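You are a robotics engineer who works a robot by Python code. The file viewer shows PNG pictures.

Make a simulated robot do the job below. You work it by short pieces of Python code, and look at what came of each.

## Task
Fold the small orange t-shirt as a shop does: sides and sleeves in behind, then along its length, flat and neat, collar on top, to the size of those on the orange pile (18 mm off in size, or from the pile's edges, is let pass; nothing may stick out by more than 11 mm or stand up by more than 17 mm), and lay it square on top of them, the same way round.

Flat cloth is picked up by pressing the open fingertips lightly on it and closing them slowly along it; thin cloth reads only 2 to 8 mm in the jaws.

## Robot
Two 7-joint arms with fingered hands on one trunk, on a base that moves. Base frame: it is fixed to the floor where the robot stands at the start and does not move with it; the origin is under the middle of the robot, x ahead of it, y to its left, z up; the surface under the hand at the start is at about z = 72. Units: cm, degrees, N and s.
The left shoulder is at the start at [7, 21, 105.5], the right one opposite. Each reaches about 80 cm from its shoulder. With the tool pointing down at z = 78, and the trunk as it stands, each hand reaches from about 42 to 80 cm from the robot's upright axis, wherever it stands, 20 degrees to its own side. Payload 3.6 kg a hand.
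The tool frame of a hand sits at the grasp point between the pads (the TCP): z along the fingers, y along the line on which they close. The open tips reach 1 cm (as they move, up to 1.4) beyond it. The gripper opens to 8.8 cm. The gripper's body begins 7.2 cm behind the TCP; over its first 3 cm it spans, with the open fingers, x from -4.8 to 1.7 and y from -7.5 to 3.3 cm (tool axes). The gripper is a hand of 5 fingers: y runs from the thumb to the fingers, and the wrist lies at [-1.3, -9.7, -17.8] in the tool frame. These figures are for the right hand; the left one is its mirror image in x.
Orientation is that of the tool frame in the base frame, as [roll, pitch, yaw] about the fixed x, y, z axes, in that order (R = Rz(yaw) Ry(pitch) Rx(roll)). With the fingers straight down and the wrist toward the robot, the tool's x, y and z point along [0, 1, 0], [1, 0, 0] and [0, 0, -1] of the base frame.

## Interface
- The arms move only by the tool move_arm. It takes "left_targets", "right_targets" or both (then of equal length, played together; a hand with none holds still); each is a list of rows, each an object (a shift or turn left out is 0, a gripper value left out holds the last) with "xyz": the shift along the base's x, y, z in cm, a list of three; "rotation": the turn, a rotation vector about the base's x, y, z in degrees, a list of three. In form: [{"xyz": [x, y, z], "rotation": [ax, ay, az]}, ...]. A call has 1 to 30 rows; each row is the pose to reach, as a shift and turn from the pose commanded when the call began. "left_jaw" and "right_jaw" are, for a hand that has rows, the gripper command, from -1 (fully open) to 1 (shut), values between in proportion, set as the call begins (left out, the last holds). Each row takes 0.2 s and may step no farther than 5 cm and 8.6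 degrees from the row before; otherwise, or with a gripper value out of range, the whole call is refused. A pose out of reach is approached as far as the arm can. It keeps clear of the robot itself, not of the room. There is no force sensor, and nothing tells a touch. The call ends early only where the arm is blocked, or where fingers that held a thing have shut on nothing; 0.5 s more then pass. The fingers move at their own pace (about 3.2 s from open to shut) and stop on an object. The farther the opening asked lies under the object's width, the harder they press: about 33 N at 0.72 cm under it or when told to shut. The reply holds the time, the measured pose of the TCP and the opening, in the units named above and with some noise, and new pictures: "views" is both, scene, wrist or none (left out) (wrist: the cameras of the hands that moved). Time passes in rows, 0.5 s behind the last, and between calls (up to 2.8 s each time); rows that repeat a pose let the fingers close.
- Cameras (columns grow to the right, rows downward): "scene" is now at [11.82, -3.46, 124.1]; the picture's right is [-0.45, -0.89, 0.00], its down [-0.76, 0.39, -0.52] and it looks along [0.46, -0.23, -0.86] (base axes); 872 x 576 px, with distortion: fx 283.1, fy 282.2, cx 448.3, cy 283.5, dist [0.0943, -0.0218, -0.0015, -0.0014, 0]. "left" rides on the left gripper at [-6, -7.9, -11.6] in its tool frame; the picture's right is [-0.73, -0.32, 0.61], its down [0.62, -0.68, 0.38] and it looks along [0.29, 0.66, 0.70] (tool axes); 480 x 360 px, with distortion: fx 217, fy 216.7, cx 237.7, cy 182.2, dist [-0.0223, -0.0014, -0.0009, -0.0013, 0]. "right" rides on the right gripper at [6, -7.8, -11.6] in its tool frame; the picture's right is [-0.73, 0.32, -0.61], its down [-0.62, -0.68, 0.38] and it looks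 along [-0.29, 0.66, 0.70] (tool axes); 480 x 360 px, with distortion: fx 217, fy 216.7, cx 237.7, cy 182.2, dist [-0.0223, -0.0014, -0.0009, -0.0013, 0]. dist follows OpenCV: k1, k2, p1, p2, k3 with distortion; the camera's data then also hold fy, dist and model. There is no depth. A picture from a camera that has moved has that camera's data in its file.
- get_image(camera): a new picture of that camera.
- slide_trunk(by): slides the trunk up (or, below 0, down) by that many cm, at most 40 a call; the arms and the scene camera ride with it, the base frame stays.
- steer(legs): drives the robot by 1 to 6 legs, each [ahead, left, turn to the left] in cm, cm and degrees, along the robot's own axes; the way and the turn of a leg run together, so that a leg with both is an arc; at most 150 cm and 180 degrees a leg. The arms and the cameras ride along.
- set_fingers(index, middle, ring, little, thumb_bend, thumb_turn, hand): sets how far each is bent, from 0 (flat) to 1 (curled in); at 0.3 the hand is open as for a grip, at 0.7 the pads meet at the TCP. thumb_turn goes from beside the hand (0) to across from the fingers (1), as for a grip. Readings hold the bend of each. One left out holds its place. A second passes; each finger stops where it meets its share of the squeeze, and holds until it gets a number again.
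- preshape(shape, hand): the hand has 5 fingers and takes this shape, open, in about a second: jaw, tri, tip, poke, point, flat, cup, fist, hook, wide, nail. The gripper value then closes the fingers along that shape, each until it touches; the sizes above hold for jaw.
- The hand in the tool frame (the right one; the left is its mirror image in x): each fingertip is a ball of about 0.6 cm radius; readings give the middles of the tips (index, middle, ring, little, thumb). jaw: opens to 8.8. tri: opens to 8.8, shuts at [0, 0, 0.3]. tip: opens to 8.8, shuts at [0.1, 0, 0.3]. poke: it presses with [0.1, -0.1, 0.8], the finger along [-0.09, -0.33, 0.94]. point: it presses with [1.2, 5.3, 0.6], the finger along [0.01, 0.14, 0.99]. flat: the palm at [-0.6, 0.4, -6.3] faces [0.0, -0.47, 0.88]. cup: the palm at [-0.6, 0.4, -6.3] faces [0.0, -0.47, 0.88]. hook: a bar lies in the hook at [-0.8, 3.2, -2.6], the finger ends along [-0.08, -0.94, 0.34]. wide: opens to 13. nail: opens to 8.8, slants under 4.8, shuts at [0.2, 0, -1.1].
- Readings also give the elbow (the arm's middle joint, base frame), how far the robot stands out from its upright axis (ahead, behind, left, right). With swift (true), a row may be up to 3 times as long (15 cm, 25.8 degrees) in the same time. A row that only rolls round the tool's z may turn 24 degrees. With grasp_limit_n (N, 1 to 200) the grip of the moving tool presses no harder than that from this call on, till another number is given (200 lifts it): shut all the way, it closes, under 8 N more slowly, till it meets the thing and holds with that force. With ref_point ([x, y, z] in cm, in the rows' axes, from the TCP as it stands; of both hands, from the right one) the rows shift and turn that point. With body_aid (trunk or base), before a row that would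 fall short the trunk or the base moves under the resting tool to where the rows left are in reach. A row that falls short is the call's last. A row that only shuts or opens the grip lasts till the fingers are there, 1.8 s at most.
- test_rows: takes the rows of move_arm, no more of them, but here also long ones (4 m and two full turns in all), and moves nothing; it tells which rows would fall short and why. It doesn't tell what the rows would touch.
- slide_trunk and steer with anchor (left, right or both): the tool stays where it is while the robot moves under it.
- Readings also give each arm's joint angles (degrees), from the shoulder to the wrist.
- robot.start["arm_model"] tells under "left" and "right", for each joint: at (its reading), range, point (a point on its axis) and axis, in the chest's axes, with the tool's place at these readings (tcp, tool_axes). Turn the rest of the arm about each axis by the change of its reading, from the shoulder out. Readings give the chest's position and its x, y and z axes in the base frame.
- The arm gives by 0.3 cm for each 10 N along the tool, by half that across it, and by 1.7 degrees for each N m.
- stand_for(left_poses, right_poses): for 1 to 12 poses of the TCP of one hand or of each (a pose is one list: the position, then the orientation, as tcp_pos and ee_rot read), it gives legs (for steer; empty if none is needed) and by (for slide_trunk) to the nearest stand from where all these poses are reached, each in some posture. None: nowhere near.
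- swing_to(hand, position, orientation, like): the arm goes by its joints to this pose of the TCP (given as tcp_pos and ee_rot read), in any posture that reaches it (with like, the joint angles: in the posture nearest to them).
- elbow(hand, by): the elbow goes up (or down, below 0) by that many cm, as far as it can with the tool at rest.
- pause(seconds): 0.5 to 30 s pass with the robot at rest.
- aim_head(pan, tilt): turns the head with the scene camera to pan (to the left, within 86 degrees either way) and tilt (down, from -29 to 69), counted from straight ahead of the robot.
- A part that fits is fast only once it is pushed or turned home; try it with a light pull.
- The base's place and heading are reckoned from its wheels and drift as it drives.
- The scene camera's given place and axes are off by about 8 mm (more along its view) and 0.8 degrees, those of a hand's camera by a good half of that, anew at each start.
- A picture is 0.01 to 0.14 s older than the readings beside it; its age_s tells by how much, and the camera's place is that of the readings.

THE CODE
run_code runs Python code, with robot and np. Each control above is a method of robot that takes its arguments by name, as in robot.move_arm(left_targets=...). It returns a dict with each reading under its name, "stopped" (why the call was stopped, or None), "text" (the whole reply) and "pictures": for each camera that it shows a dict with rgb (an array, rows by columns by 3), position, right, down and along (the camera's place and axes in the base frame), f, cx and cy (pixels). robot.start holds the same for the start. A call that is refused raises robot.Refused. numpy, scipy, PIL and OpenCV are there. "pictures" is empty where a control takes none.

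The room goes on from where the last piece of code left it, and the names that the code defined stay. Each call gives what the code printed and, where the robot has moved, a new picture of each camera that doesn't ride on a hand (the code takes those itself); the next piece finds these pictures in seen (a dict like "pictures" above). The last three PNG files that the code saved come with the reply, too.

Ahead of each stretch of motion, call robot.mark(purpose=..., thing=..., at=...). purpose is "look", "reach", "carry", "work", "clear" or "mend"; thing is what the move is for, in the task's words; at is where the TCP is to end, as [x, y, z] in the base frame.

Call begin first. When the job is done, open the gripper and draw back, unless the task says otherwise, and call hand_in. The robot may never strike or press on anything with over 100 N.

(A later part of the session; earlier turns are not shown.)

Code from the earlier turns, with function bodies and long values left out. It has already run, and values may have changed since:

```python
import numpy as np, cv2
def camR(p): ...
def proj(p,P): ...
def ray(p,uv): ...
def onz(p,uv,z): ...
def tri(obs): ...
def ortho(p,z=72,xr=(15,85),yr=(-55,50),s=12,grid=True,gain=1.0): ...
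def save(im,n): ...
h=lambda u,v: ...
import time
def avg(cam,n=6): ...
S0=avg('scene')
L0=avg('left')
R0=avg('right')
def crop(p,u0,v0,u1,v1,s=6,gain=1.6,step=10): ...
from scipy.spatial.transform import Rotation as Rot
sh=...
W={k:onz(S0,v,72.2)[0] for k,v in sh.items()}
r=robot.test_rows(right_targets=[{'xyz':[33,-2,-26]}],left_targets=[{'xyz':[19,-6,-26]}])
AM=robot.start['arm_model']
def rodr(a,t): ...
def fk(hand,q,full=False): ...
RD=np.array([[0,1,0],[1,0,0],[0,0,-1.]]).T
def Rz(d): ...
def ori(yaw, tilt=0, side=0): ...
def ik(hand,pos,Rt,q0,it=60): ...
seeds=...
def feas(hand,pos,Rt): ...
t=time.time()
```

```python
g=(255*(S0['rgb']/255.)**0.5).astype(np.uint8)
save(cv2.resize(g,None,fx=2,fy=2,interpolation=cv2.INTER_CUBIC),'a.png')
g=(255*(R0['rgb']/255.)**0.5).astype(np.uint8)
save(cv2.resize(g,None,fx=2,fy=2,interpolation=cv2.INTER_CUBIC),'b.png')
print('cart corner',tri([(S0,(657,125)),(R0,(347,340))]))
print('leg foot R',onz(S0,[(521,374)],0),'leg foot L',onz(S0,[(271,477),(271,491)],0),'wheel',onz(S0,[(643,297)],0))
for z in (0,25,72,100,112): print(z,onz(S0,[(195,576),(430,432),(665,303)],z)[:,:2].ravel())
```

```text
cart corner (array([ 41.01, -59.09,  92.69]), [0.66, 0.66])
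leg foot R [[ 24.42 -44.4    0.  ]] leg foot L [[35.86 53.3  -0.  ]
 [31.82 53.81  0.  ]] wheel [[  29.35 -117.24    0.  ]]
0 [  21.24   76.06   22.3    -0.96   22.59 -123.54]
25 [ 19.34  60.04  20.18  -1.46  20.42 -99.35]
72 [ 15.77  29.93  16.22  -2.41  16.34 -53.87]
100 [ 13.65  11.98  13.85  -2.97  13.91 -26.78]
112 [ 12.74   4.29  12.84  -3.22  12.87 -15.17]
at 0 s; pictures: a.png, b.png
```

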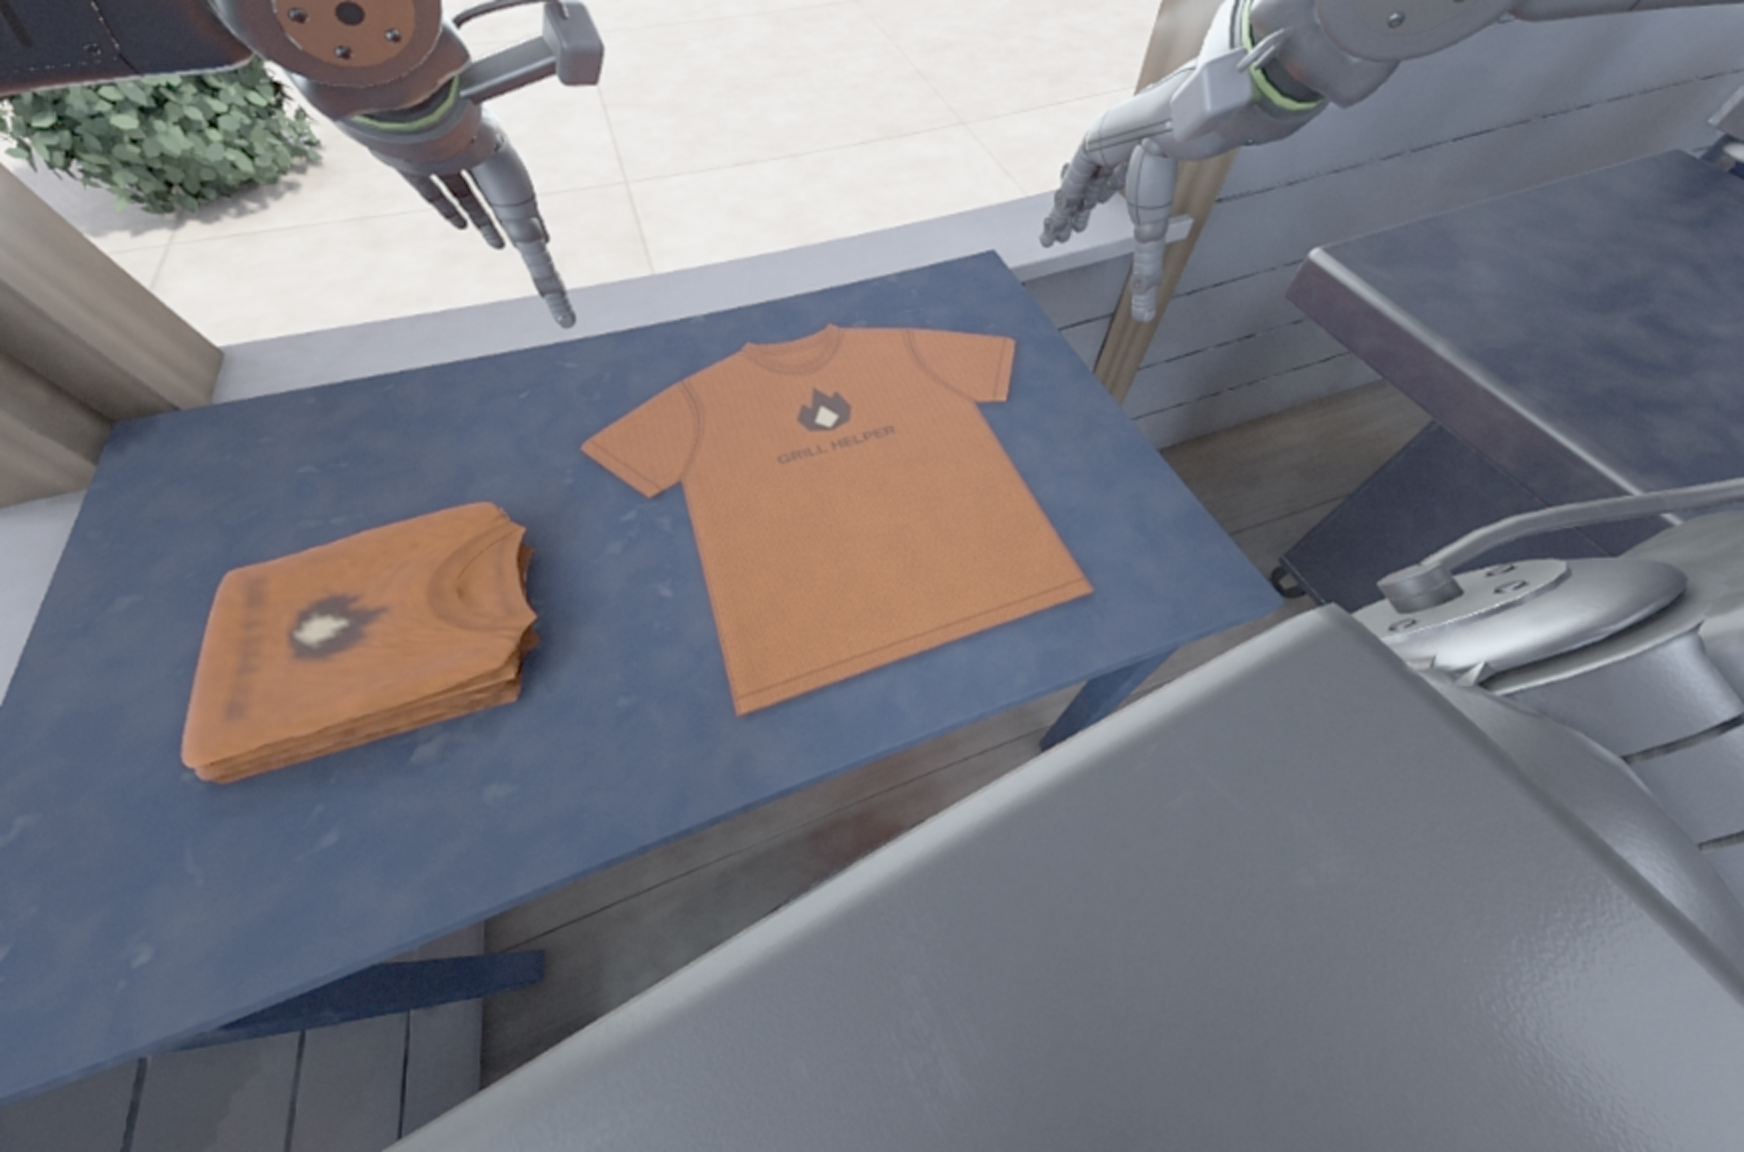

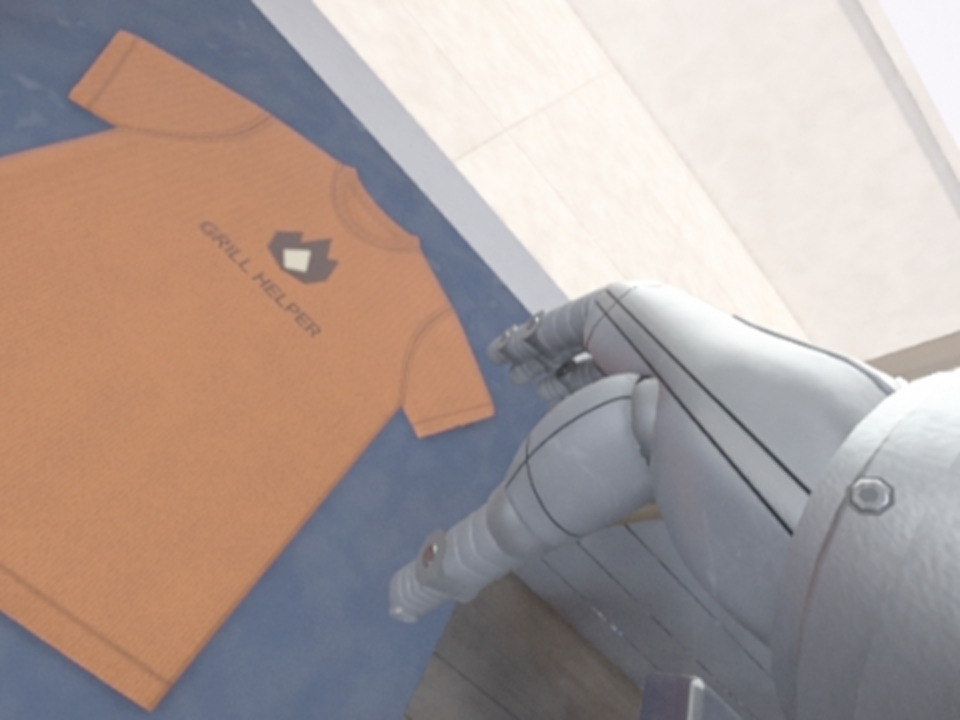

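```python
print('shelf edge',onz(S0,[(657,125),(820,247),(842,75)],92.5))
seeds['right']+= [[80,90,40,70,60,-60,160],[60,70,0,70,90,-60,120],[60,90,0,70,100,-60,-40],[60,90,0,70,-80,60,160],[60,60,0,70,-80,60,-100]]
seeds['left']=[[s[0],s[1],-s[2],s[3],-s[4],s[5],-s[6]] for s in seeds['right']]
# check mirror convention
q=np.array(AM['right']['at']); print(fk('right',q))
for sg in ([1,1,1,1,1,1,1],[1,1,-1,1,-1,1,-1]): print(sg,fk('left',q*np.array(sg))[0])
t=time.time()
for zr,yaw,tl in [(-33,120,0),(-45,120,0),(-33,150,0),(-45,150,0),(-55,150,0),(-45,180,0),(-45,180,-15),(-45,-45,0),(-45,-45,-20),(-45,-90,-20),(-45,0,0)]:
    print('right z',zr,'yaw',yaw,'tilt',tl,' columns y=30..-50')
    for x in (66,60,54,48,42,36,30):
        print('  %3d '%x+''.join(' #' if feas('right',[x,y,zr],ori(yaw,tl)) is not None else ' .' for y in range(30,-51,-10)))
print(time.time()-t)
```

```text
shelf edge [[  41.6   -60.78   92.5 ]
 [  12.    -57.24   92.5 ]
 [  36.51 -103.54   92.5 ]]
(array([ 39.67, -33.27,  -6.19]), array([[ 0.,  1.,  0.],
       [ 1., -0., -0.],
       [-0.,  0., -1.]]))
[1, 1, 1, 1, 1, 1, 1] [39.68 33.49 -6.27]
[1, 1, -1, 1, -1, 1, -1] [28.11  9.73 27.53]
right z -33 yaw 120 tilt 0  columns y=30..-50
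   66  . . . . . . . . .
   60  . . . . . . . . .
   54  . . # # # # . . .
   48  . # # # # # # . .
   42  . # # # # # # # .
   36  . # # # # # # # .
   30  . # # # # # # # #
right z -45 yaw 120 tilt 0  columns y=30..-50
   66  . . . . . . . . .
   60  . . . . . . . . .
   54  . . . . # # . . .
   48  . . # # # # # . .
   42  . # # # # # # # .
   36  . # # # # # # # #
   30  . # # # # # # # #
right z -33 yaw 150 tilt 0  columns y=30..-50
   66  . . . . . . . . .
   60  . . . . . . . . .
   54  . . . . . . . . .
   48  . . # # # # . . .
   42  . . # # # # # . .
   36  . # # # # # # # #
   30  . # # # # # # # #
right z -45 yaw 150 tilt 0  columns y=30..-50
   66  . . . . . . . . .
   60  . . . . . . . . .
   54  . . . . . . . . .
   48  . . . # # # . . .
   42  . . # # # # # # .
   36  . . # # # # # # .
   30  . # # # # # # # #
right z -55 yaw 150 tilt 0  columns y=30..-50
   66  . . . . . . . . .
   60  . . . . . . . . .
   54  . . . . . . . . .
   48  . . . . . . . . .
   42  . . . # # # # . .
   36  . . # # # # # # .
   30  . . # # # # # # #
right z -45 yaw 180 tilt 0  columns y=30..-50
   66  . . . . . . . . .
   60  . . . . . . . . .
   54  . . . . . . . . .
   48  . . . . . . . . .
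   42  . . . # # . # # .
   36  . . # # # . # # #
   30  . . # # # . # # #
right z -45 yaw 180 tilt -15  columns y=30..-50
   66  . . . . . . . . .
   60  . . . . . . . . .
   54  . . . . # # # . .
   48  . . . # # # # # #
   42  . . # # # # # # #
   36  . . # # # . # # #
   30  . . # # . . . # #
right z -45 yaw -45 tilt 0  columns y=30..-50
   66  . . . . . # # # .
   60  . . . # # # # # #
   54  . . . # # # # # #
   48  . . . # # # # # #
   42  . . . # # # # # #
   36  . . . # # # # # #
   30  . . . . # # # # #
right z -45 yaw -45 tilt -20  columns y=30..-50
   66  . . . . . . . . .
   60  . . . # # # # # .
   54  . . . # # # # # #
   48  . . # # # # # # #
   42  . . # # # # # # #
   36  . . # # # # # # #
   30  . . # # # # # # #
right z -45 yaw -90 tilt -20  columns y=30..-50
   66  . . . . . . . . .
   60  . . . . # # # # .
   54  . . . # # # # # #
   48  . . # # # # # # #
   42  . . # # # # # # #
   36  . . # # # # # # #
   30  . . . # # # # # #
right z -45 yaw 0 tilt 0  columns y=30..-50
   66  . . . # # # # # .
   60  . . # # # # # # #
   54  . . # # # # # # #
   48  . . # # # # # # #
   42  . # # # # # # # #
   36  . . # # # # # # #
   30  . . # # # # # # #
46.13174915313721
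at 0 s; pictures: none, as the robot has not moved
```

```python
seeds['left']=[AM['left']['at']]+[list(s) for s in seeds['right']]
TH=-6.3
def T2B(p): return Rz(TH)@np.array(p,float)
def B2T(p): return Rz(-TH)@np.array(p,float)
def rel(base,trunk,p,R):
    # base=(a,b,heading) in the table frame, trunk = rise from the start height
    M=Rz(-base[2]); return M@(np.array(p,float)-[base[0],base[1],105.45+trunk]),M@R
def ok(hand,base,trunk,p,R): return feas(hand,*rel(base,trunk,p,R))
def ok_any(hand,base,trunk,p,oris):
    for o in oris:
        if ok(hand,base,trunk,p,ori(*o)) is not None: return o
    return None
t=time.time()
# end of the lay: hands at a=39 and a=68, z=74 ; rows: heading/base a/trunk ; columns: hands' b minus base b
for hd,ba,tr in [(-15,6,8),(-25,4,8),(-25,4,14),(-35,2,8),(-35,2,14)]:
    for nm,z,oL,oR in [('low',74,[(-80,0,0),(-80,0,15)],[(-70,0,0),(-70,0,15)]),('mid',98,[(-80,30,0),(-80,30,15),(-80,10,15)],[(-70,0,0),(-70,20,15),(-70,-10,20)])]:
        tr2=tr+(0 if nm=='low' else 15)
        print(hd,ba,tr2,nm,'L',''.join(' #' if ok_any('left',(ba,0,hd),tr2,[68,d,z],oL) else ' .' for d in range(10,-51,-5)),'  R',''.join(' #' if ok_any('right',(ba,0,hd),tr2,[39,d,z],oR) else ' .' for d in range(10,-51,-5)))
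print(list(range(10,-51,-5)),time.time()-t)
```

```text
-15 6 8 low L  # # # # # # # . . . . . .   R  . . . . # # # # # # # # #
-15 6 23 mid L  # # # # # # # # # . . . .   R  . . . . . . # # # # # # #
-25 4 8 low L  # # # # # # # # . . . . .   R  . . . . . # # # # # # # #
-25 4 23 mid L  # # # # # # # # # # . . .   R  . . . # # # # # # # # # #
-25 4 14 low L  # # # # # # # . . . . . .   R  . . . . # # # # # # # # #
-25 4 29 mid L  # # # # # # # # # . . . .   R  . . . # # # # # # # # # #
-35 2 8 low L  # # # # # # # # # . . . .   R  . . . . . # # # # # # # #
-35 2 23 mid L  # # # # # # # # # # . . .   R  . . . . # # # # # # # # #
-35 2 14 low L  # # # # # # # # . . . . .   R  . . . . # # # # # # # # #
-35 2 29 mid L  # # # # # # # # # # . . .   R  . . . . # # # # # # # # #
[10, 5, 0, -5, -10, -15, -20, -25, -30, -35, -40, -45, -50] 27.58526062965393
at 0 s; pictures: none, as the robot has not moved
```

```python
ST={'r':robot.start}; cmd={}
def meas(h,r=None):
    r=r or ST['r']; return np.array(r[h+'_tcp_pos'],float),Rot.from_euler('xyz',r[h+'_ee_rot'],degrees=True).as_matrix()
def sync(r,hands=('left','right')):
    ST['r']=r
    for h in hands: cmd[h]=meas(h,r)
def show(r):
    print('t',r.get('t'),'stopped',r.get('stopped'),'base',r.get('robot x, y, heading'),'chest',r.get('chest position'))
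    for h in ('left','right'):
        if h+'_tcp_pos' in r: print(' ',h,'T',B2T(r[h+'_tcp_pos']),'err',np.array(r[h+'_tcp_pos'])-cmd[h][0],'rot',r[h+'_ee_rot'],'open',r[h+'_opening'],'q',r[h+'_joint angles'],'elb',r[h+'_elbow'])
def baseT():
    x,y,hd=ST['r']['robot x, y, heading']; p=B2T([x,y,0]); return np.array([p[0],p[1],hd-TH])
def leg_to(a,b,hd):
    c=baseT(); th=hd-c[2]; d=Rz(-c[2]-th/2)@np.array([a-c[0],b-c[1],0]); k=1 if abs(th)<1e-3 else (np.radians(th)/2)/np.sin(np.radians(th)/2)
    return [float(d[0]*k),float(d[1]*k),float(th)]
sync(robot.start)
robot.mark(purpose='reach',thing='the shoulders of the small orange t-shirt',at=T2B([76.5,2,73]).tolist())
lg=leg_to(7,-10,0); print(lg)
r=robot.steer(legs=[lg]); sync(r); print(r['text']); print(baseT())
```

```text
[6.38322767277149, -10.378066520405348, -6.3]
t: 1.9
left_tcp_pos: [62.35, -17.0, 99.0]
left_ee_rot: [-179.9, -0.1, 83.6]
left_opening: 8.78
left_shape: jaw
left_bend: [0.3, 0.3, 0.3, 0.3, 0.3, 0.97]
left_fingertips: [[-0.5, 4.94, 0.17], [0.85, 5.01, 0.23], [2.28, 5.0, -0.03], [3.65, 4.81, -1.64], [0.05, -5.0, 0.2]]
left_joint angles: [121.1, 16.7, -109.7, 91.6, 83.3, -68.9, 77.1]
left_elbow: [42.1, 12.5, 120.2]
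right_tcp_pos: [41.98, -48.55, 99.06]
right_ee_rot: [-179.9, -0.1, 83.6]
right_opening: 8.78
right_shape: jaw
right_bend: [0.3, 0.3, 0.3, 0.3, 0.3, 0.97]
right_fingertips: [[0.52, 4.89, 0.21], [-0.89, 4.99, 0.25], [-2.24, 4.95, 0.03], [-3.61, 4.71, -1.63], [0.02, -5.05, 0.09]]
right_joint angles: [18.8, 126.4, -11.7, 132.9, 98.2, -43.8, 41.7]
right_elbow: [4.7, -57.1, 123.2]
trunk travel left (down, up): [-59.0, 35.0]
robot x, y, heading: [5.92, -10.84, -6.4]
stands out: [63.0, 27.0, 34.0, 54.0]
chest position: [6.09, -10.95, 105.45]
chest axes: [[0.9937, -0.1119, -0.0019], [0.1119, 0.9937, 0.0006], [0.0018, -0.0008, 1.0]]
head pan, tilt: [-26.8, 58.8]
[  7.07 -10.12  -0.1 ]
at 2 s; pictures: scene
```

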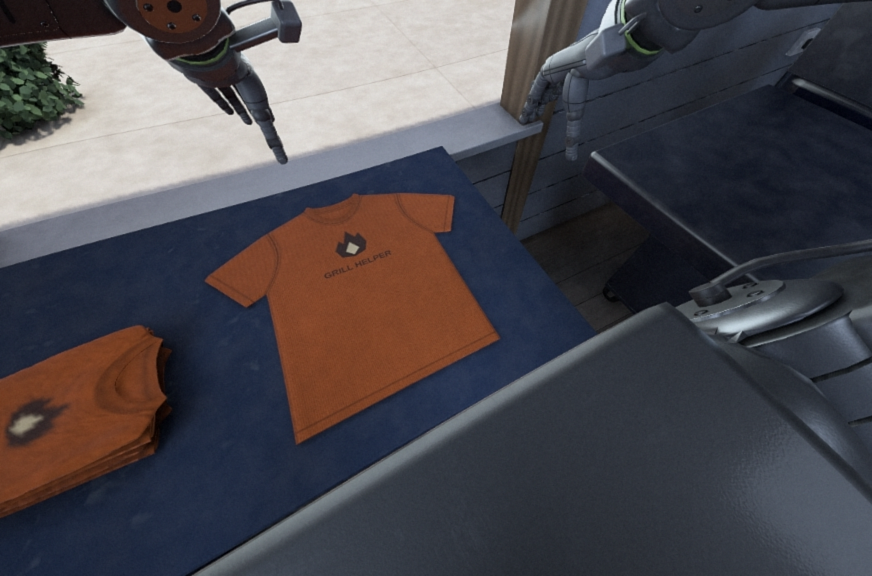

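```python
S1=avg('scene');L1=avg('left',4);R1=avg('right',4)
def orthoT(p,z=72.2,ar=(20,90),br=(-50,50),s=12,grid=True,gain=1.5,marks=None,gs=5):
    q=dict(p)
    for k in ['position','right','down','along']: q[k]=B2T(p[k])
    im=ortho(q,z,ar,br,s,grid,gain)
    for m in (marks if marks is not None else []): cv2.circle(im,(int(round((br[1]-m[1])*s)),int(round((ar[1]-m[0])*s))),max(2,int(0.25*s)),(0,255,0),1)
    return im
def onzT(p,uv,z): return np.array([B2T(x) for x in onz(p,uv,z)])
print('cart corner',B2T(tri([(S0,(657,125)),(S1,(594,153))])[0]))
save(orthoT(S1),'a.png')
save(np.hstack([orthoT(p,ar=(52,86),br=(-45,20),s=10,gain=g) for p,g in ((L1,1.1),(R1,1.4))]),'b.png')
def rows_for(h,poses):
    p0,R0_=cmd[h]
    return [{'xyz':(p-p0).tolist(),'rotation':np.degrees(Rot.from_matrix(R@R0_.T).as_rotvec()).tolist()} for p,R in poses]
def PT(p,yaw,tilt=0,side=0): return T2B(p),Rz(TH)@ori(yaw,tilt,side)
def test(L=None,R=None):
    kw={}
    if L: kw['left_targets']=rows_for('left',L)
    if R: kw['right_targets']=rows_for('right',R)
    r=robot.test_rows(**kw); print(r['text']); return r
test([PT([76.5,2,80],15),PT([76.5,2,72.5],15)],[PT([76.5,-27,80],10),PT([76.5,-27,72.5],10)])
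```

```text
cart corner [ 48.89 -57.57  91.55]
every row is in reach
left fingertips at the last pose, as now bent (base frame): [[81.1, -6.1, 72.4], [81.0, -4.7, 72.3], [80.8, -3.3, 72.6], [80.4, -2.1, 74.2], [71.2, -7.1, 72.5]]
right fingertips at the last pose, as now bent (base frame): [[77.9, -34.4, 72.4], [78.0, -35.8, 72.3], [78.1, -37.2, 72.6], [78.0, -38.5, 74.2], [68.0, -35.5, 72.5]]
at 2 s; pictures: scene, a.png, b.png
```

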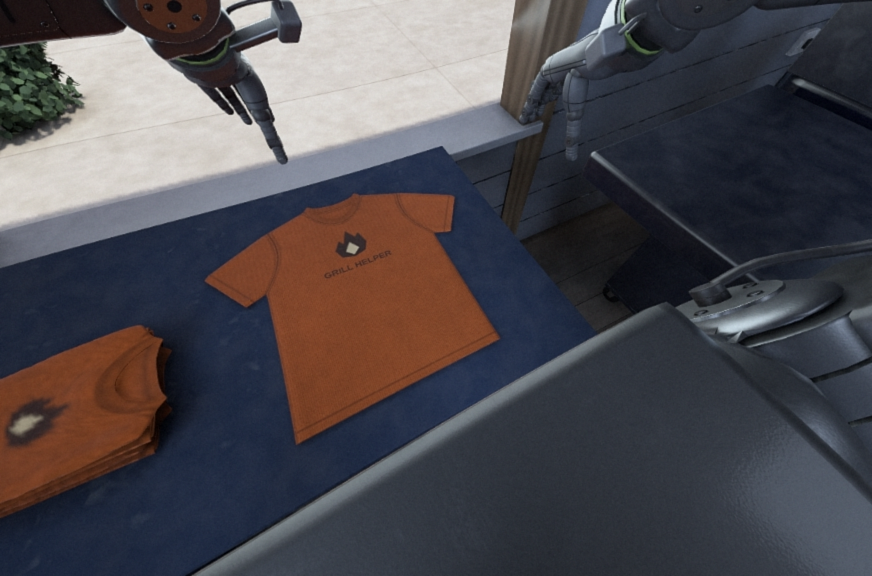

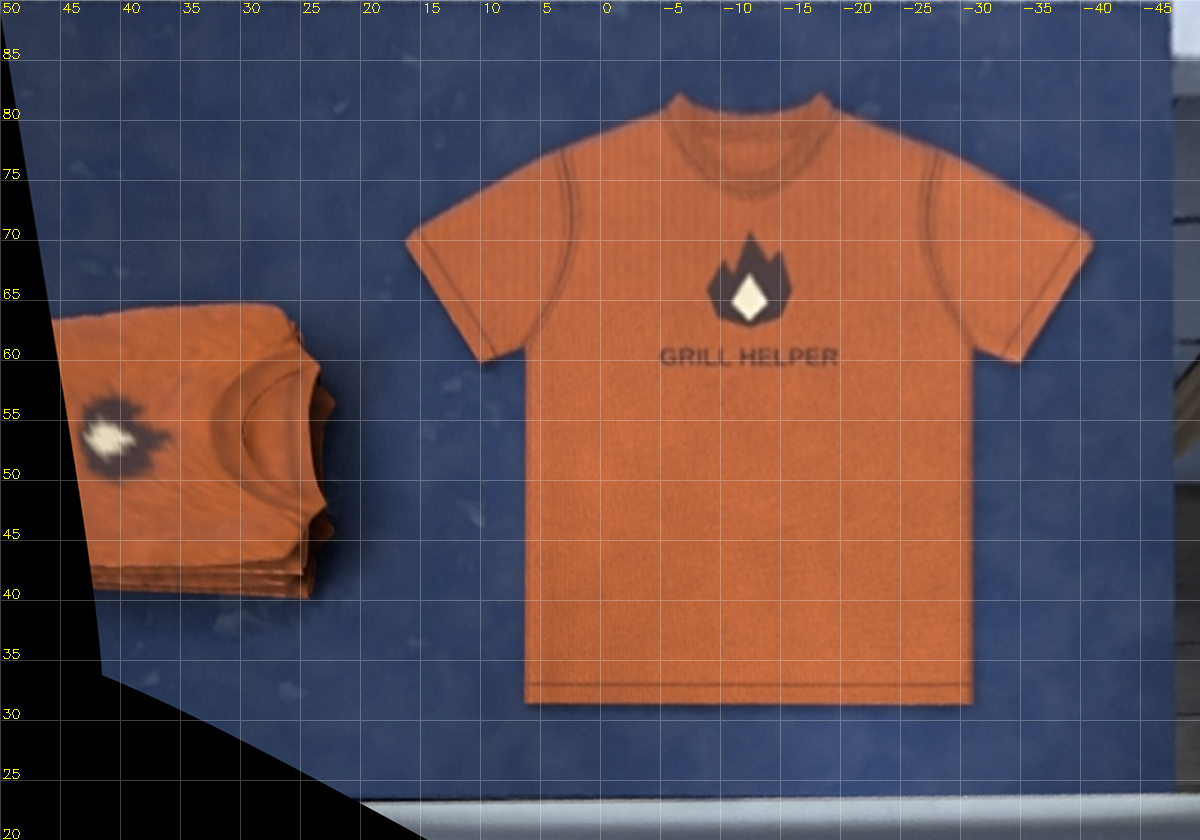

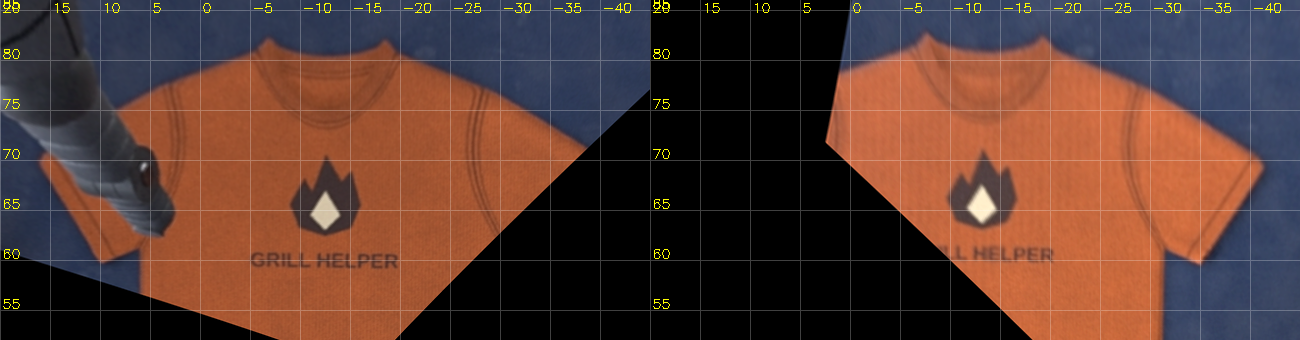

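```python
from scipy.interpolate import PchipInterpolator
from scipy.spatial.transform import Slerp
def plan(keys,v=3.2,w=6.5,nmin=2,ease=True):
    """keys: {hand:[(pos,R),...]} same count; returns {hand:[poses]} smooth through the keys from the commanded pose"""
    K={h:[cmd[h]]+list(k) for h,k in keys.items()}; n=len(next(iter(K.values())))
    d=[max(max(np.linalg.norm(k[i+1][0]-k[i][0])/v,np.degrees(Rot.from_matrix(k[i+1][1]@k[i][1].T).magnitude())/w) for k in K.values())+1e-3 for i in range(n-1)]
    s=np.r_[0,np.cumsum(d)]; tot=s[-1]
    N=max(nmin,int(np.ceil(tot+(2 if ease else 0))))
    while True:
        sp=np.minimum(1,np.minimum(np.arange(1,N+1),np.arange(N,0,-1))/3.) if ease else np.ones(N)
        u=np.cumsum(sp)/sp.sum()*tot; u[-1]=tot; out={};okk=True
        for h,k in K.items():
            P=PchipInterpolator(s,np.array([x[0] for x in k]))(u); Rs=Slerp(s,Rot.from_matrix([x[1] for x in k]))(np.clip(u,0,tot))
            out[h]=list(zip(P,Rs.as_matrix())); al=[k[0]]+out[h]
            for a,b in zip(al,al[1:]):
                if np.linalg.norm(a[0]-b[0])>4.8 or np.degrees(Rot.from_matrix(a[1]@b[1].T).magnitude())>8.3: okk=False
        if okk: return out
        N+=1
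def play(pl,jaw=None,views=None,quiet=False,**kw):
    n=len(next(iter(pl.values()))); r=None
    for i in range(0,n,30):
        a=dict(kw)
        for h in pl:
            a[h+'_targets']=rows_for(h,pl[h][i:i+30])
            j=jaw.get(h) if isinstance(jaw,dict) else jaw
            if j is not None: a[h+'_jaw']=float(j)
        if views and i+30>=n: a['views']=views
        r=robot.move_arm(**a); ST['r']=r
        for h in pl: cmd[h]=pl[h][i:i+30][-1]
        if r['stopped'] or 'short' in r['text']:
            print('!!',r['text']); sync(r,list(pl)); break
    if not quiet: show(r)
    return r
def check(pl):
    n=len(next(iter(pl.values()))); idx=sorted(set(np.linspace(0,n-1,min(n,30)).round().astype(int)))
    r=robot.test_rows(**{h+'_targets':rows_for(h,[pl[h][i] for i in idx]) for h in pl}); print(n,'rows:',[l for l in r['text'].split('\n') if 'fingertips' not in l]); return 'every row' in r['text']
def tips(h,r=None):
    r=r or ST['r'];p,R=meas(h,r); return np.array([B2T(p+R@np.array(t)) for t in r[h+'_fingertips']])
pl=plan({'left':[PT([73,1.5,84],10),PT([75.2,1.5,75.5],12)],'right':[PT([71,-27.5,85],5),PT([75.2,-26.6,75.5],5)]})
if check(pl):
    r=play(pl,jaw=0.0)
    print(r['left_fingertips'],r['right_fingertips']); print(tips('left'));print(tips('right'))
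    S2=avg('scene',3);L2=avg('left',4);R2=avg('right',4)
    save(np.hstack([cv2.resize(p['rgb'],None,fx=2,fy=2,interpolation=cv2.INTER_CUBIC) for p in (L2,R2)]),'a.png')
```

```text
16 rows: ['right hand would fall short: row 12, 13, 14, 15, 16 (row 12: joint 1, 2 at its end (1 is at the shoulder); short by 1.9 cm and 0.0 degrees; another posture of the arm reaches the last pose; with body_aid the robot looks for a place from which the rows are in reach)']
at 2 s; pictures: scene
```

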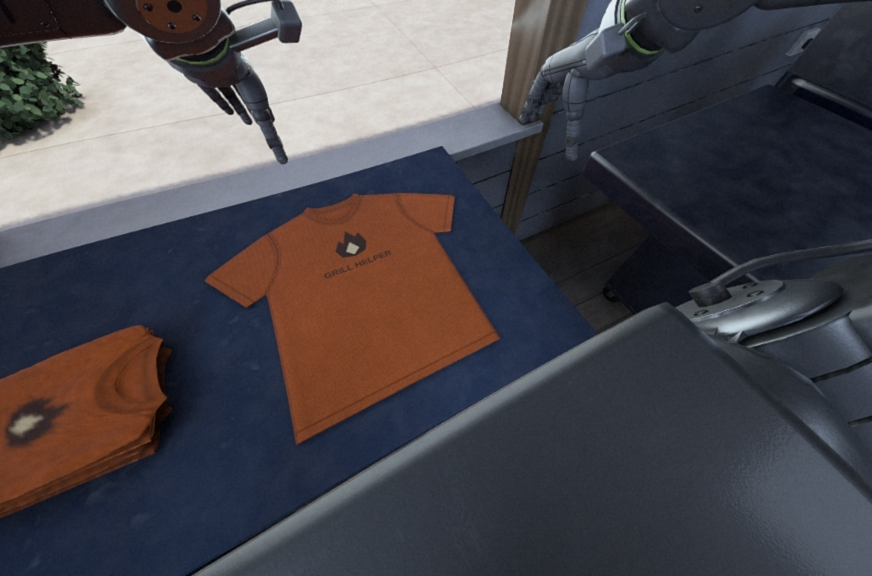

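```python
def chest(r=None):
    r=r or ST['r']; return np.array(r['chest position']),np.array(r['chest axes']).T
def toChest(pose):
    c,M=chest(); return M.T@(pose[0]-c),M.T@pose[1]
def postures(h,pos,R,n=150,seed=0):
    rs=np.random.RandomState(seed);rg=np.array(AM[h]['range']);out=[]
    for i in range(n):
        q,e=ik(h,pos,R,rg[:,0]+rs.rand(7)*(rg[:,1]-rg[:,0]),50)
        if e<0.1 and all(np.abs(q-o).max()>18 for o in out): out.append(q)
    return sorted(out,key=lambda q:q[0])
for nm,pose in [('now',cmd['right']),('mid',PT([62,-33,86],5)),('hover',PT([75.2,-26.6,78],5))]:
    print(nm)
    for q in postures('right',*toChest(pose)): print('  ',q.round(0),'elbow',fk('right',q,True)[2][3])
print('end of lay')
for q in postures('right',*rel((4,19,-25),12,[39,9,74],ori(-70))): print('  R',q.round(0),'elbow',fk('right',q,True)[2][3])
for q in postures('left',*rel((4,19,-25),12,[68,9,74],ori(-78))): print('  L',q.round(0),'elbow',fk('left',q,True)[2][3])
```

```text
now
   [ 12. 144. -16. 132. 113. -25.  32.] elbow [  4.43 -39.57  24.46]
   [  12.  143.  -16.  132.  -68.   26. -147.] elbow [  4.34 -40.03  24.09]
   [ 18. 126. -11. 132.  98. -44.  42.] elbow [  3.98 -46.16  17.48]
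   [  19.  123.  -11.  133.  -84.   47. -138.] elbow [  4.07 -46.95  16.29]
   [  28.  104.   -9.  133.  -92.   67. -137.] elbow [  6.13 -50.82   7.42]
   [ 33.  98. -11. 132.  86. -74.  43.] elbow [  7.24 -51.37   4.63]
   [  47.   94.  -23.  133.  -96.   78. -138.] elbow [  7.98 -51.59   2.6 ]
   [159. -20. 133. 133. -96. -48. -99.] elbow [ 19.06 -12.48  27.04]
   [167. -12. 140. 132.  78.  37.  84.] elbow [ 15.73 -16.37  29.19]
mid
   [-63. 126.  52. 111.  65. -48.  64.] elbow [ 25.43 -44.22   7.65]
   [ -46.  141.   26.  111. -112.   30. -103.] elbow [ 26.25 -39.14  15.45]
   [-44. 144.  22. 111.  68. -27.  79.] elbow [ 26.39 -38.02  16.52]
   [ 59.  54. -54. 111.  51. -78.  44.] elbow [ 24.73 -44.43  -8.54]
   [  63.   56.  -59.  111. -127.   76. -135.] elbow [ 24.73 -44.8   -7.43]
   [  80.   59.  -81.  111. -123.   67. -128.] elbow [ 24.85 -45.74  -2.46]
   [ 102.   58. -108.  111.   62.  -57.   58.] elbow [ 25.11 -45.5    3.03]
   [ 128.   47. -143.  111.   67.  -39.   70.] elbow [ 25.83 -42.04  11.89]
   [ 128.   46. -144.  111. -113.   38. -110.] elbow [ 25.83 -41.84  12.23]
hover
   [ 47.   5. -13.  69.  10. -77.   5.] elbow [ 31.05 -22.91 -18.81]
   [ 49. -17.  22.  69. -18. -75. -19.] elbow [ 30.82 -12.85 -17.45]
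   [ 49. -18.  24.  69. 161.  75. 160.] elbow [ 30.84 -12.51 -17.26]
   [  49.   12.  -24.   69. -161.   75. -167.] elbow [ 31.42 -26.01 -17.72]
   [  58.   24.  -49.   69. -144.   68. -153.] elbow [ 32.44 -31.17 -13.56]
   [ 59.  24. -50.  69.  37. -68.  28.] elbow [ 32.48 -31.35 -13.35]
   [ 75.  30. -82.  69.  54. -56.  41.] elbow [ 33.84 -33.94  -6.82]
   [  83.   31.  -97.   69. -118.   49. -134.] elbow [ 34.43 -34.01  -3.51]
   [  89.   29. -107.   69.   67.  -44.   49.] elbow [ 34.84 -33.55  -1.31]
   [  94.   28. -116.   69. -108.   40. -129.] elbow [ 35.16 -32.88   0.59]
   [ 106.   18. -144.   69.  -90.   25. -124.] elbow [ 35.95 -28.87   5.95]
   [ 106.   18. -144.   69.   91.  -25.   56.] elbow [ 35.96 -28.81   5.98]
end of lay
  L [ 40.   4.   5.  48.  33. -70. -66.] elbow [ 28.54  23.3  -21.7 ]
  L [ 42.  -4.  24.  48.  16. -74. -74.] elbow [ 29.2   20.05 -21.09]
  L [  43.   18.  -29.   48. -119.   59.  125.] elbow [ 28.78  29.06 -20.06]
  L [ 44.  19. -34.  48.  65. -57. -53.] elbow [ 28.95  29.74 -19.59]
  L [ 50. -14.  57.  48. -11. -75. -89.] elbow [ 31.19  15.86 -18.03]
  L [ 52.  26. -62.  48. -93.  47. 130.] elbow [ 30.25  32.42 -16.46]
  L [ 54. -16.  68.  48. 161.  73.  87.] elbow [ 31.99  15.09 -16.64]
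  L [ 56.  28. -73.  48.  97. -42. -50.] elbow [ 30.92  33.03 -15.01]
  L [ 66.  28. -99.  48. 121. -34. -55.] elbow [ 32.58  33.25 -11.7 ]
  L [  68.   28. -104.   48.  -53.   32.  123.] elbow [ 32.93  33.12 -11.03]
  L [  76.   25. -126.   48.  -23.   27.  109.] elbow [34.4  31.9  -8.39]
  L [  77.   24. -128.   48.  161.  -27.  -73.] elbow [34.58 31.68 -8.09]
  L [ 79. -12. 133.  48. 111.  56.  67.] elbow [36.28 16.9  -7.78]
  L [  79.  -11.  135.   48.  -70.  -55. -113.] elbow [36.36 17.09 -7.6 ]
  L [  82.   20. -144.   48.    8.   26.   93.] elbow [35.57 29.99 -6.49]
at 2 s; pictures: none, as the robot has not moved
```

```python
c,M=chest(); q0=np.array(ST['r']['right_joint angles'])
tgt=PT([73.5,-26.8,81],5)
for like in ([80,30,-90,69,60,-50,45],[95,30,-115,69,72,-40,52]):
    q1,e=ik('right',*toChest(tgt),like); print(q1,e)
    for s in np.linspace(0,1,9):
        p,R,P,A=fk('right',q0+(q1-q0)*s,True); print('  ',B2T(c+M@p),'elbow',B2T(c+M@P[3]),'wrist',B2T(c+M@P[5]),'z axis',R[:,2])
```

```text
[ 82.84  34.64 -90.82  76.85  59.21 -55.91  46.78] 0.004565435434038069
   [ 46.86 -43.56  99.24] elbow [ 10.9  -56.16 123.19] wrist [ 37.15 -44.79 117.02] z axis [ 0. -0. -1.]
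   [ 49.63 -47.47  98.13] elbow [ 10.93 -59.39 117.39] wrist [ 38.55 -50.04 114.93] z axis [ 0.08  0.14 -0.99]
   [ 52.56 -49.65  95.09] elbow [ 12.71 -61.32 111.56] wrist [ 40.9  -53.45 111.25] z axis [ 0.11  0.25 -0.96]
   [ 55.97 -49.45  90.97] elbow [ 16.1  -61.86 106.36] wrist [ 44.39 -54.43 106.87] z axis [ 0.11  0.34 -0.93]
   [ 59.74 -46.84  86.76] elbow [ 20.72 -61.04 102.31] wrist [ 48.79 -52.79 102.77] z axis [ 0.07  0.39 -0.92]
   [ 63.54 -42.39  83.25] elbow [ 26.07 -58.91  99.79] wrist [ 53.52 -48.78  99.69] z axis [ 0.02  0.38 -0.92]
   [ 67.09 -36.97  80.93] elbow [ 31.56 -55.6   98.99] wrist [ 57.93 -42.97  98.02] z axis [-0.03  0.31 -0.95]
   [ 70.34 -31.55  80.09] elbow [ 36.58 -51.31  99.84] wrist [ 61.49 -36.09  97.78] z axis [-0.05  0.18 -0.98]
   [ 73.5 -26.8  81. ] elbow [ 40.63 -46.25 102.11] wrist [ 63.96 -28.9   98.78] z axis [ 0. -0. -1.]
[  97.71   31.66 -115.89   76.85   70.81  -43.72   54.19] 0.00368619287144469
   [ 46.86 -43.56  99.24] elbow [ 10.9  -56.16 123.19] wrist [ 37.15 -44.79 117.02] z axis [ 0. -0. -1.]
   [ 49.44 -47.3   97.52] elbow [ 10.65 -59.53 116.98] wrist [ 38.38 -50.61 114.2 ] z axis [ 0.08  0.2  -0.98]
   [ 52.39 -48.61  93.75] elbow [ 12.59 -61.44 110.85] wrist [ 40.83 -53.9  109.56] z axis [ 0.11  0.36 -0.93]
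   [ 55.91 -47.01  89.12] elbow [ 16.47 -61.85 105.69] wrist [ 44.66 -54.1  104.45] z axis [ 0.09  0.47 -0.88]
   [ 59.64 -42.91  84.78] elbow [ 21.73 -60.78 102.18] wrist [ 49.35 -51.33 100.11] z axis [ 0.03  0.53 -0.85]
   [ 63.12 -37.5   81.41] elbow [ 27.63 -58.35 100.71] wrist [ 54.1  -46.36  97.28] z axis [-0.04  0.51 -0.86]
   [ 66.27 -32.29  79.35] elbow [ 33.33 -54.77 101.38] wrist [ 58.22 -40.28  96.17] z axis [-0.09  0.41 -0.91]
   [ 69.53 -28.55  78.95] elbow [ 38.1  -50.26 103.95] wrist [ 61.46 -34.2   96.69] z axis [-0.09  0.24 -0.97]
   [ 73.5 -26.8  81. ] elbow [ 41.36 -45.08 107.93] wrist [ 63.96 -28.9   98.78] z axis [ 0. -0. -1.]
at 2 s; pictures: none, as the robot has not moved
```

```python
for tp in ([68,-27,90],[70,-27,86],[66,-27,94]):
  tgt=PT(tp,5)
  for like in ([105,35,-110,90,70,-50,55],[120,30,-130,90,80,-40,60]):
    q1,e=ik('right',*toChest(tgt),like); print(tp,q1.round(0),round(e,2))
    E=[];Wr=[];Tc=[]
    for s in np.linspace(0,1,21):
        p,R,P,A=fk('right',q0+(q1-q0)*s,True);E.append(B2T(c+M@P[3]));Wr.append(B2T(c+M@P[5]));Tc.append(B2T(c+M@p))
    def dist(X):
        X=np.array(X);d=np.c_[np.maximum(0,X[:,0]-49),np.maximum(0,X[:,1]+56.5),np.maximum(0,X[:,2]-92.5)];return np.linalg.norm(d,axis=1).min().round(1)
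    print('    clear elbow',dist(E),'forearm',dist((np.array(E)+np.array(Wr))/2),'wrist',dist(Wr),'tcp',dist(Tc),'min tcp z',np.array(Tc)[:,2].min().round(1))
```

```text
[68, -27, 90] [ 108.   41. -111.   95.   72.  -56.   57.] 0.01
    clear elbow 10.7 forearm 11.9 wrist 14.8 tcp 10.0 min tcp z 87.9
[68, -27, 90] [ 122.   35. -132.   95.   81.  -43.   61.] 0.0
    clear elbow 11.0 forearm 11.4 wrist 14.0 tcp 10.9 min tcp z 87.0
[70, -27, 86] [ 103.   38. -113.   90.   69.  -52.   57.] 0.01
    clear elbow 9.8 forearm 10.2 wrist 12.7 tcp 9.4 min tcp z 84.3
[70, -27, 86] [ 116.   32. -133.   90.   78.  -39.   62.] 0.01
    clear elbow 10.2 forearm 9.8 wrist 12.0 tcp 10.4 min tcp z 83.1
[66, -27, 94] [ 113.   44. -110.  100.   75.  -61.   57.] 0.02
    clear elbow 11.5 forearm 13.3 wrist 16.7 tcp 10.6 min tcp z 91.1
[66, -27, 94] [ 128.   37. -131.  100.   84.  -47.   60.] 0.01
    clear elbow 11.8 forearm 12.8 wrist 15.8 tcp 11.5 min tcp z 90.6
at 2 s; pictures: none, as the robot has not moved
```

```python
def eul(R): return Rot.from_matrix(R).as_euler('xyz',degrees=True).tolist()
tgt=PT([66,-27,94],5)
robot.mark(purpose='reach',thing='the shoulders of the small orange t-shirt',at=T2B([75.2,-26.6,73]).tolist())
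r=robot.swing_to(hand='right',position=tgt[0].tolist(),orientation=eul(tgt[1]),like=[120,41,-120,100,79,-54,58]); sync(r); show(r)
Rm=avg('right',3)
pl=plan({'left':[PT([73,1.5,84],10),PT([75.2,1.5,75.5],12)],'right':[PT([73,-26.8,83],5),PT([75.2,-26.6,75.5],5)]})
if check(pl):
    r=play(pl,jaw=0.0)
    print(r['left_fingertips'],r['right_fingertips']); print(tips('left'));print(tips('right'))
    S2=avg('scene',3);L2=avg('left',4);R2=avg('right',4)
    save(np.hstack([cv2.resize(p['rgb'],None,fx=2,fy=2,interpolation=cv2.INTER_CUBIC) for p in (L2,R2)]),'a.png')
```

```text
t 5.5 stopped None base [5.92, -10.85, -6.4] chest [6.23, -10.97, 105.45]
  left T [ 63.88 -10.08  98.97] err [0. 0. 0.] rot [-179.8, -0.1, 83.6] open 8.78 q [121.4, 16.7, -110.0, 91.8, 83.5, -68.8, 77.3] elb [42.0, 12.5, 120.4]
  right T [ 66.   -26.95  93.94] err [0. 0. 0.] rot [-179.8, -0.1, 88.5] open 8.78 q [117.7, 42.5, -115.6, 100.6, 77.4, -57.8, 58.8] elb [30.4, -53.7, 115.7]
12 rows: ['every row is in reach']
t 9.2 stopped None base [5.92, -10.85, -6.4] chest [6.3, -10.94, 105.42]
  left T [75.15  1.58 75.63] err [-0.04  0.08  0.13] rot [179.9, 0.2, 95.5] open 4.33 q [93.6, 17.2, -121.8, 66.6, 64.9, -49.0, 80.6] elb [45.8, 12.5, 105.8]
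  right T [ 75.21 -26.6   75.58] err [0.01 0.   0.08] rot [179.9, 0.1, 89.0] open 4.33 q [92.5, 26.9, -119.1, 68.6, 70.2, -37.2, 54.5] elb [37.6, -47.3, 105.3]
[[-0.42, 2.76, 0.46], [0.87, 2.78, 0.31], [2.42, 2.76, -0.04], [3.61, 3.05, -1.08], [-0.04, -2.93, 0.12]] [[0.5, 2.78, 0.4], [-0.85, 2.82, 0.25], [-2.3, 2.95, -0.06], [-3.58, 2.98, -0.94], [0.04, -2.87, 0.27]]
[[77.94  1.73 75.18]
 [77.69  3.   75.32]
 [77.36  4.51 75.67]
 [77.4   5.74 76.7 ]
 [72.29  0.94 75.51]]
[[ 77.94 -25.84  75.18]
 [ 78.1  -27.18  75.34]
 [ 78.36 -28.61  75.65]
 [ 78.51 -29.89  76.53]
 [ 72.35 -26.82  75.3 ]]
at 9 s; pictures: scene, a.png
```

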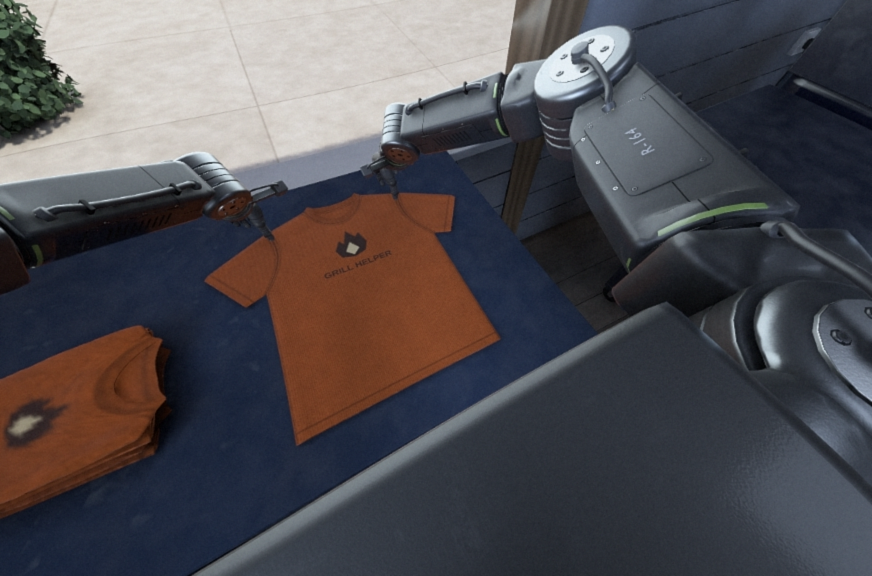

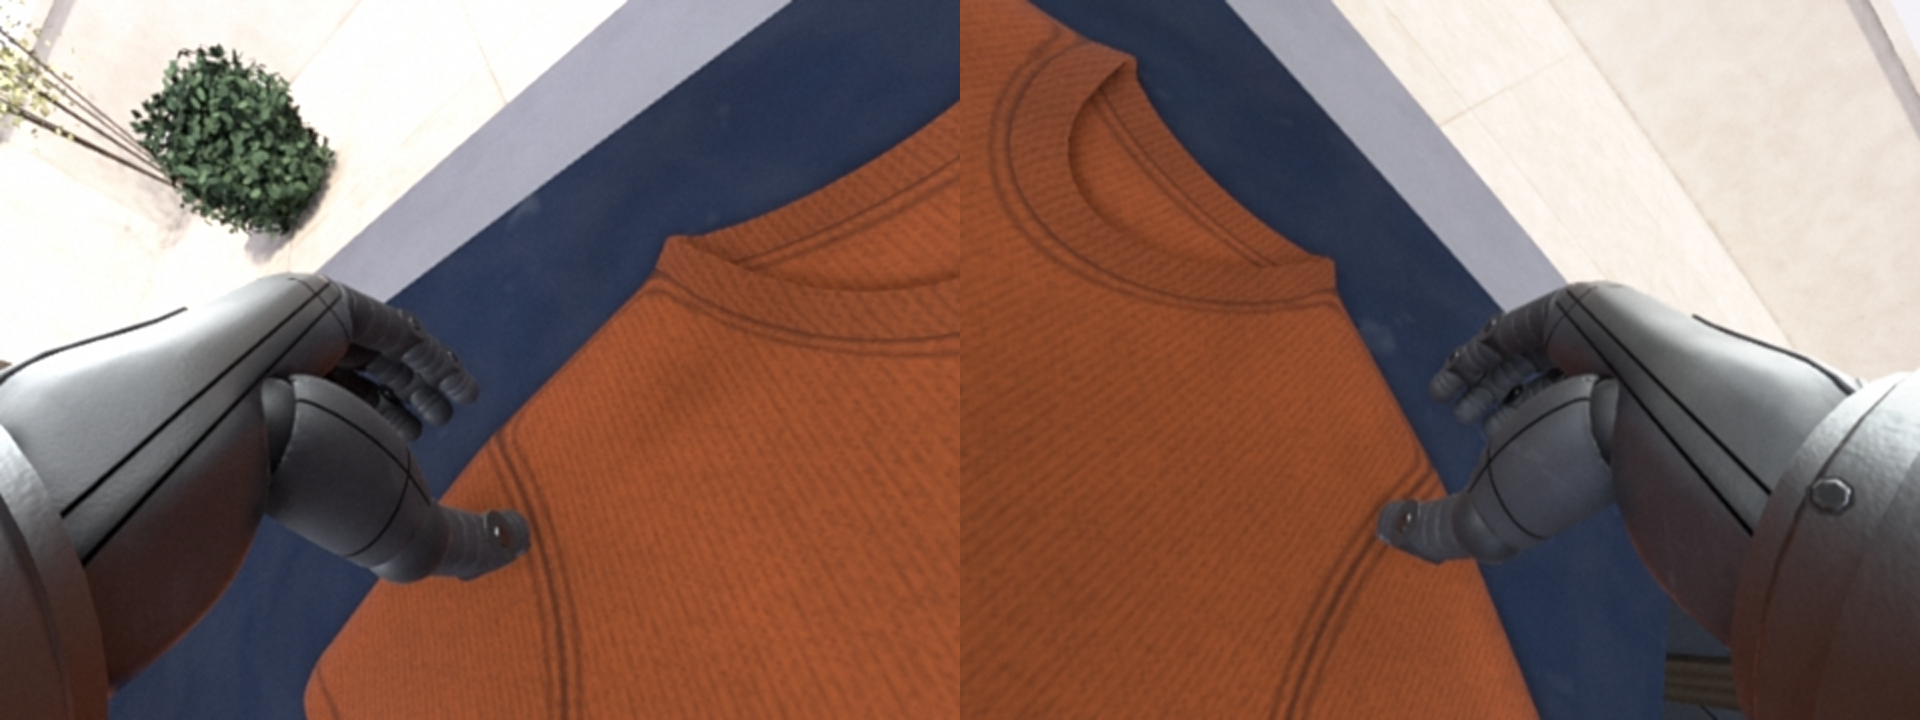

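```python
tl,tr=tips('left'),tips('right')
save(np.hstack([orthoT(L2,z=72.3,ar=(66,86),br=(-13,12),s=30,gain=1.2,marks=tl),orthoT(R2,z=72.3,ar=(66,86),br=(-37,-12),s=30,gain=1.3,marks=tr)]),'a.png')
ims=[]
for p,t in ((L2,tl),(R2,tr)):
    uv=proj(p,np.array([T2B(x) for x in t])); print(uv)
    u0=170 if p is L2 else 190
    im=crop(p,u0,150,u0+120,300,s=6,gain=1.8)
    for (u,v),x in zip(uv,t):
        rad=0.6*217/np.dot(T2B(x)-p['position'],p['along'])
        cv2.circle(im,(int((u-u0+.5)*6),int((v-150+.5)*6)),int(rad*6),(0,255,0),1)
    ims.append(im)
save(np.hstack(ims),'b.png')
hh=lambda u,v:((u+.5)/2-.5,(v+.5)/2-.5)
for nm,obs in [('seamL',[(L2,hh(497,432)),(S0,sh['shL'])]),('cL',[(L2,hh(670,236)),(S0,sh['cL']),(R2,hh(1135-960,56))]),('cR',[(R2,hh(1333-960,259)),(S0,sh['cR'])]),('seamR',[(R2,hh(1428-960,463)),(S0,sh['shR'])])]:
    X,e=tri(obs); print(nm,B2T(X),e)
```

```text
[[236.99 193.67]
 [224.04 202.66]
 [207.7  212.88]
 [187.5  215.  ]
 [258.81 262.3 ]]
[[238.28 193.35]
 [251.92 202.65]
 [267.54 210.88]
 [286.32 216.69]
 [215.43 262.91]]
seamL [77.66  3.13 72.12] [0.2, 0.2]
cL [82.99 -7.03 71.48] [0.36, 0.44, 0.12]
cR [ 83.64 -18.87  70.95] [0.38, 0.38]
seamR [ 76.1  -27.6   73.58] [0.13, 0.13]
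at 9 s; pictures: a.png, b.png
```

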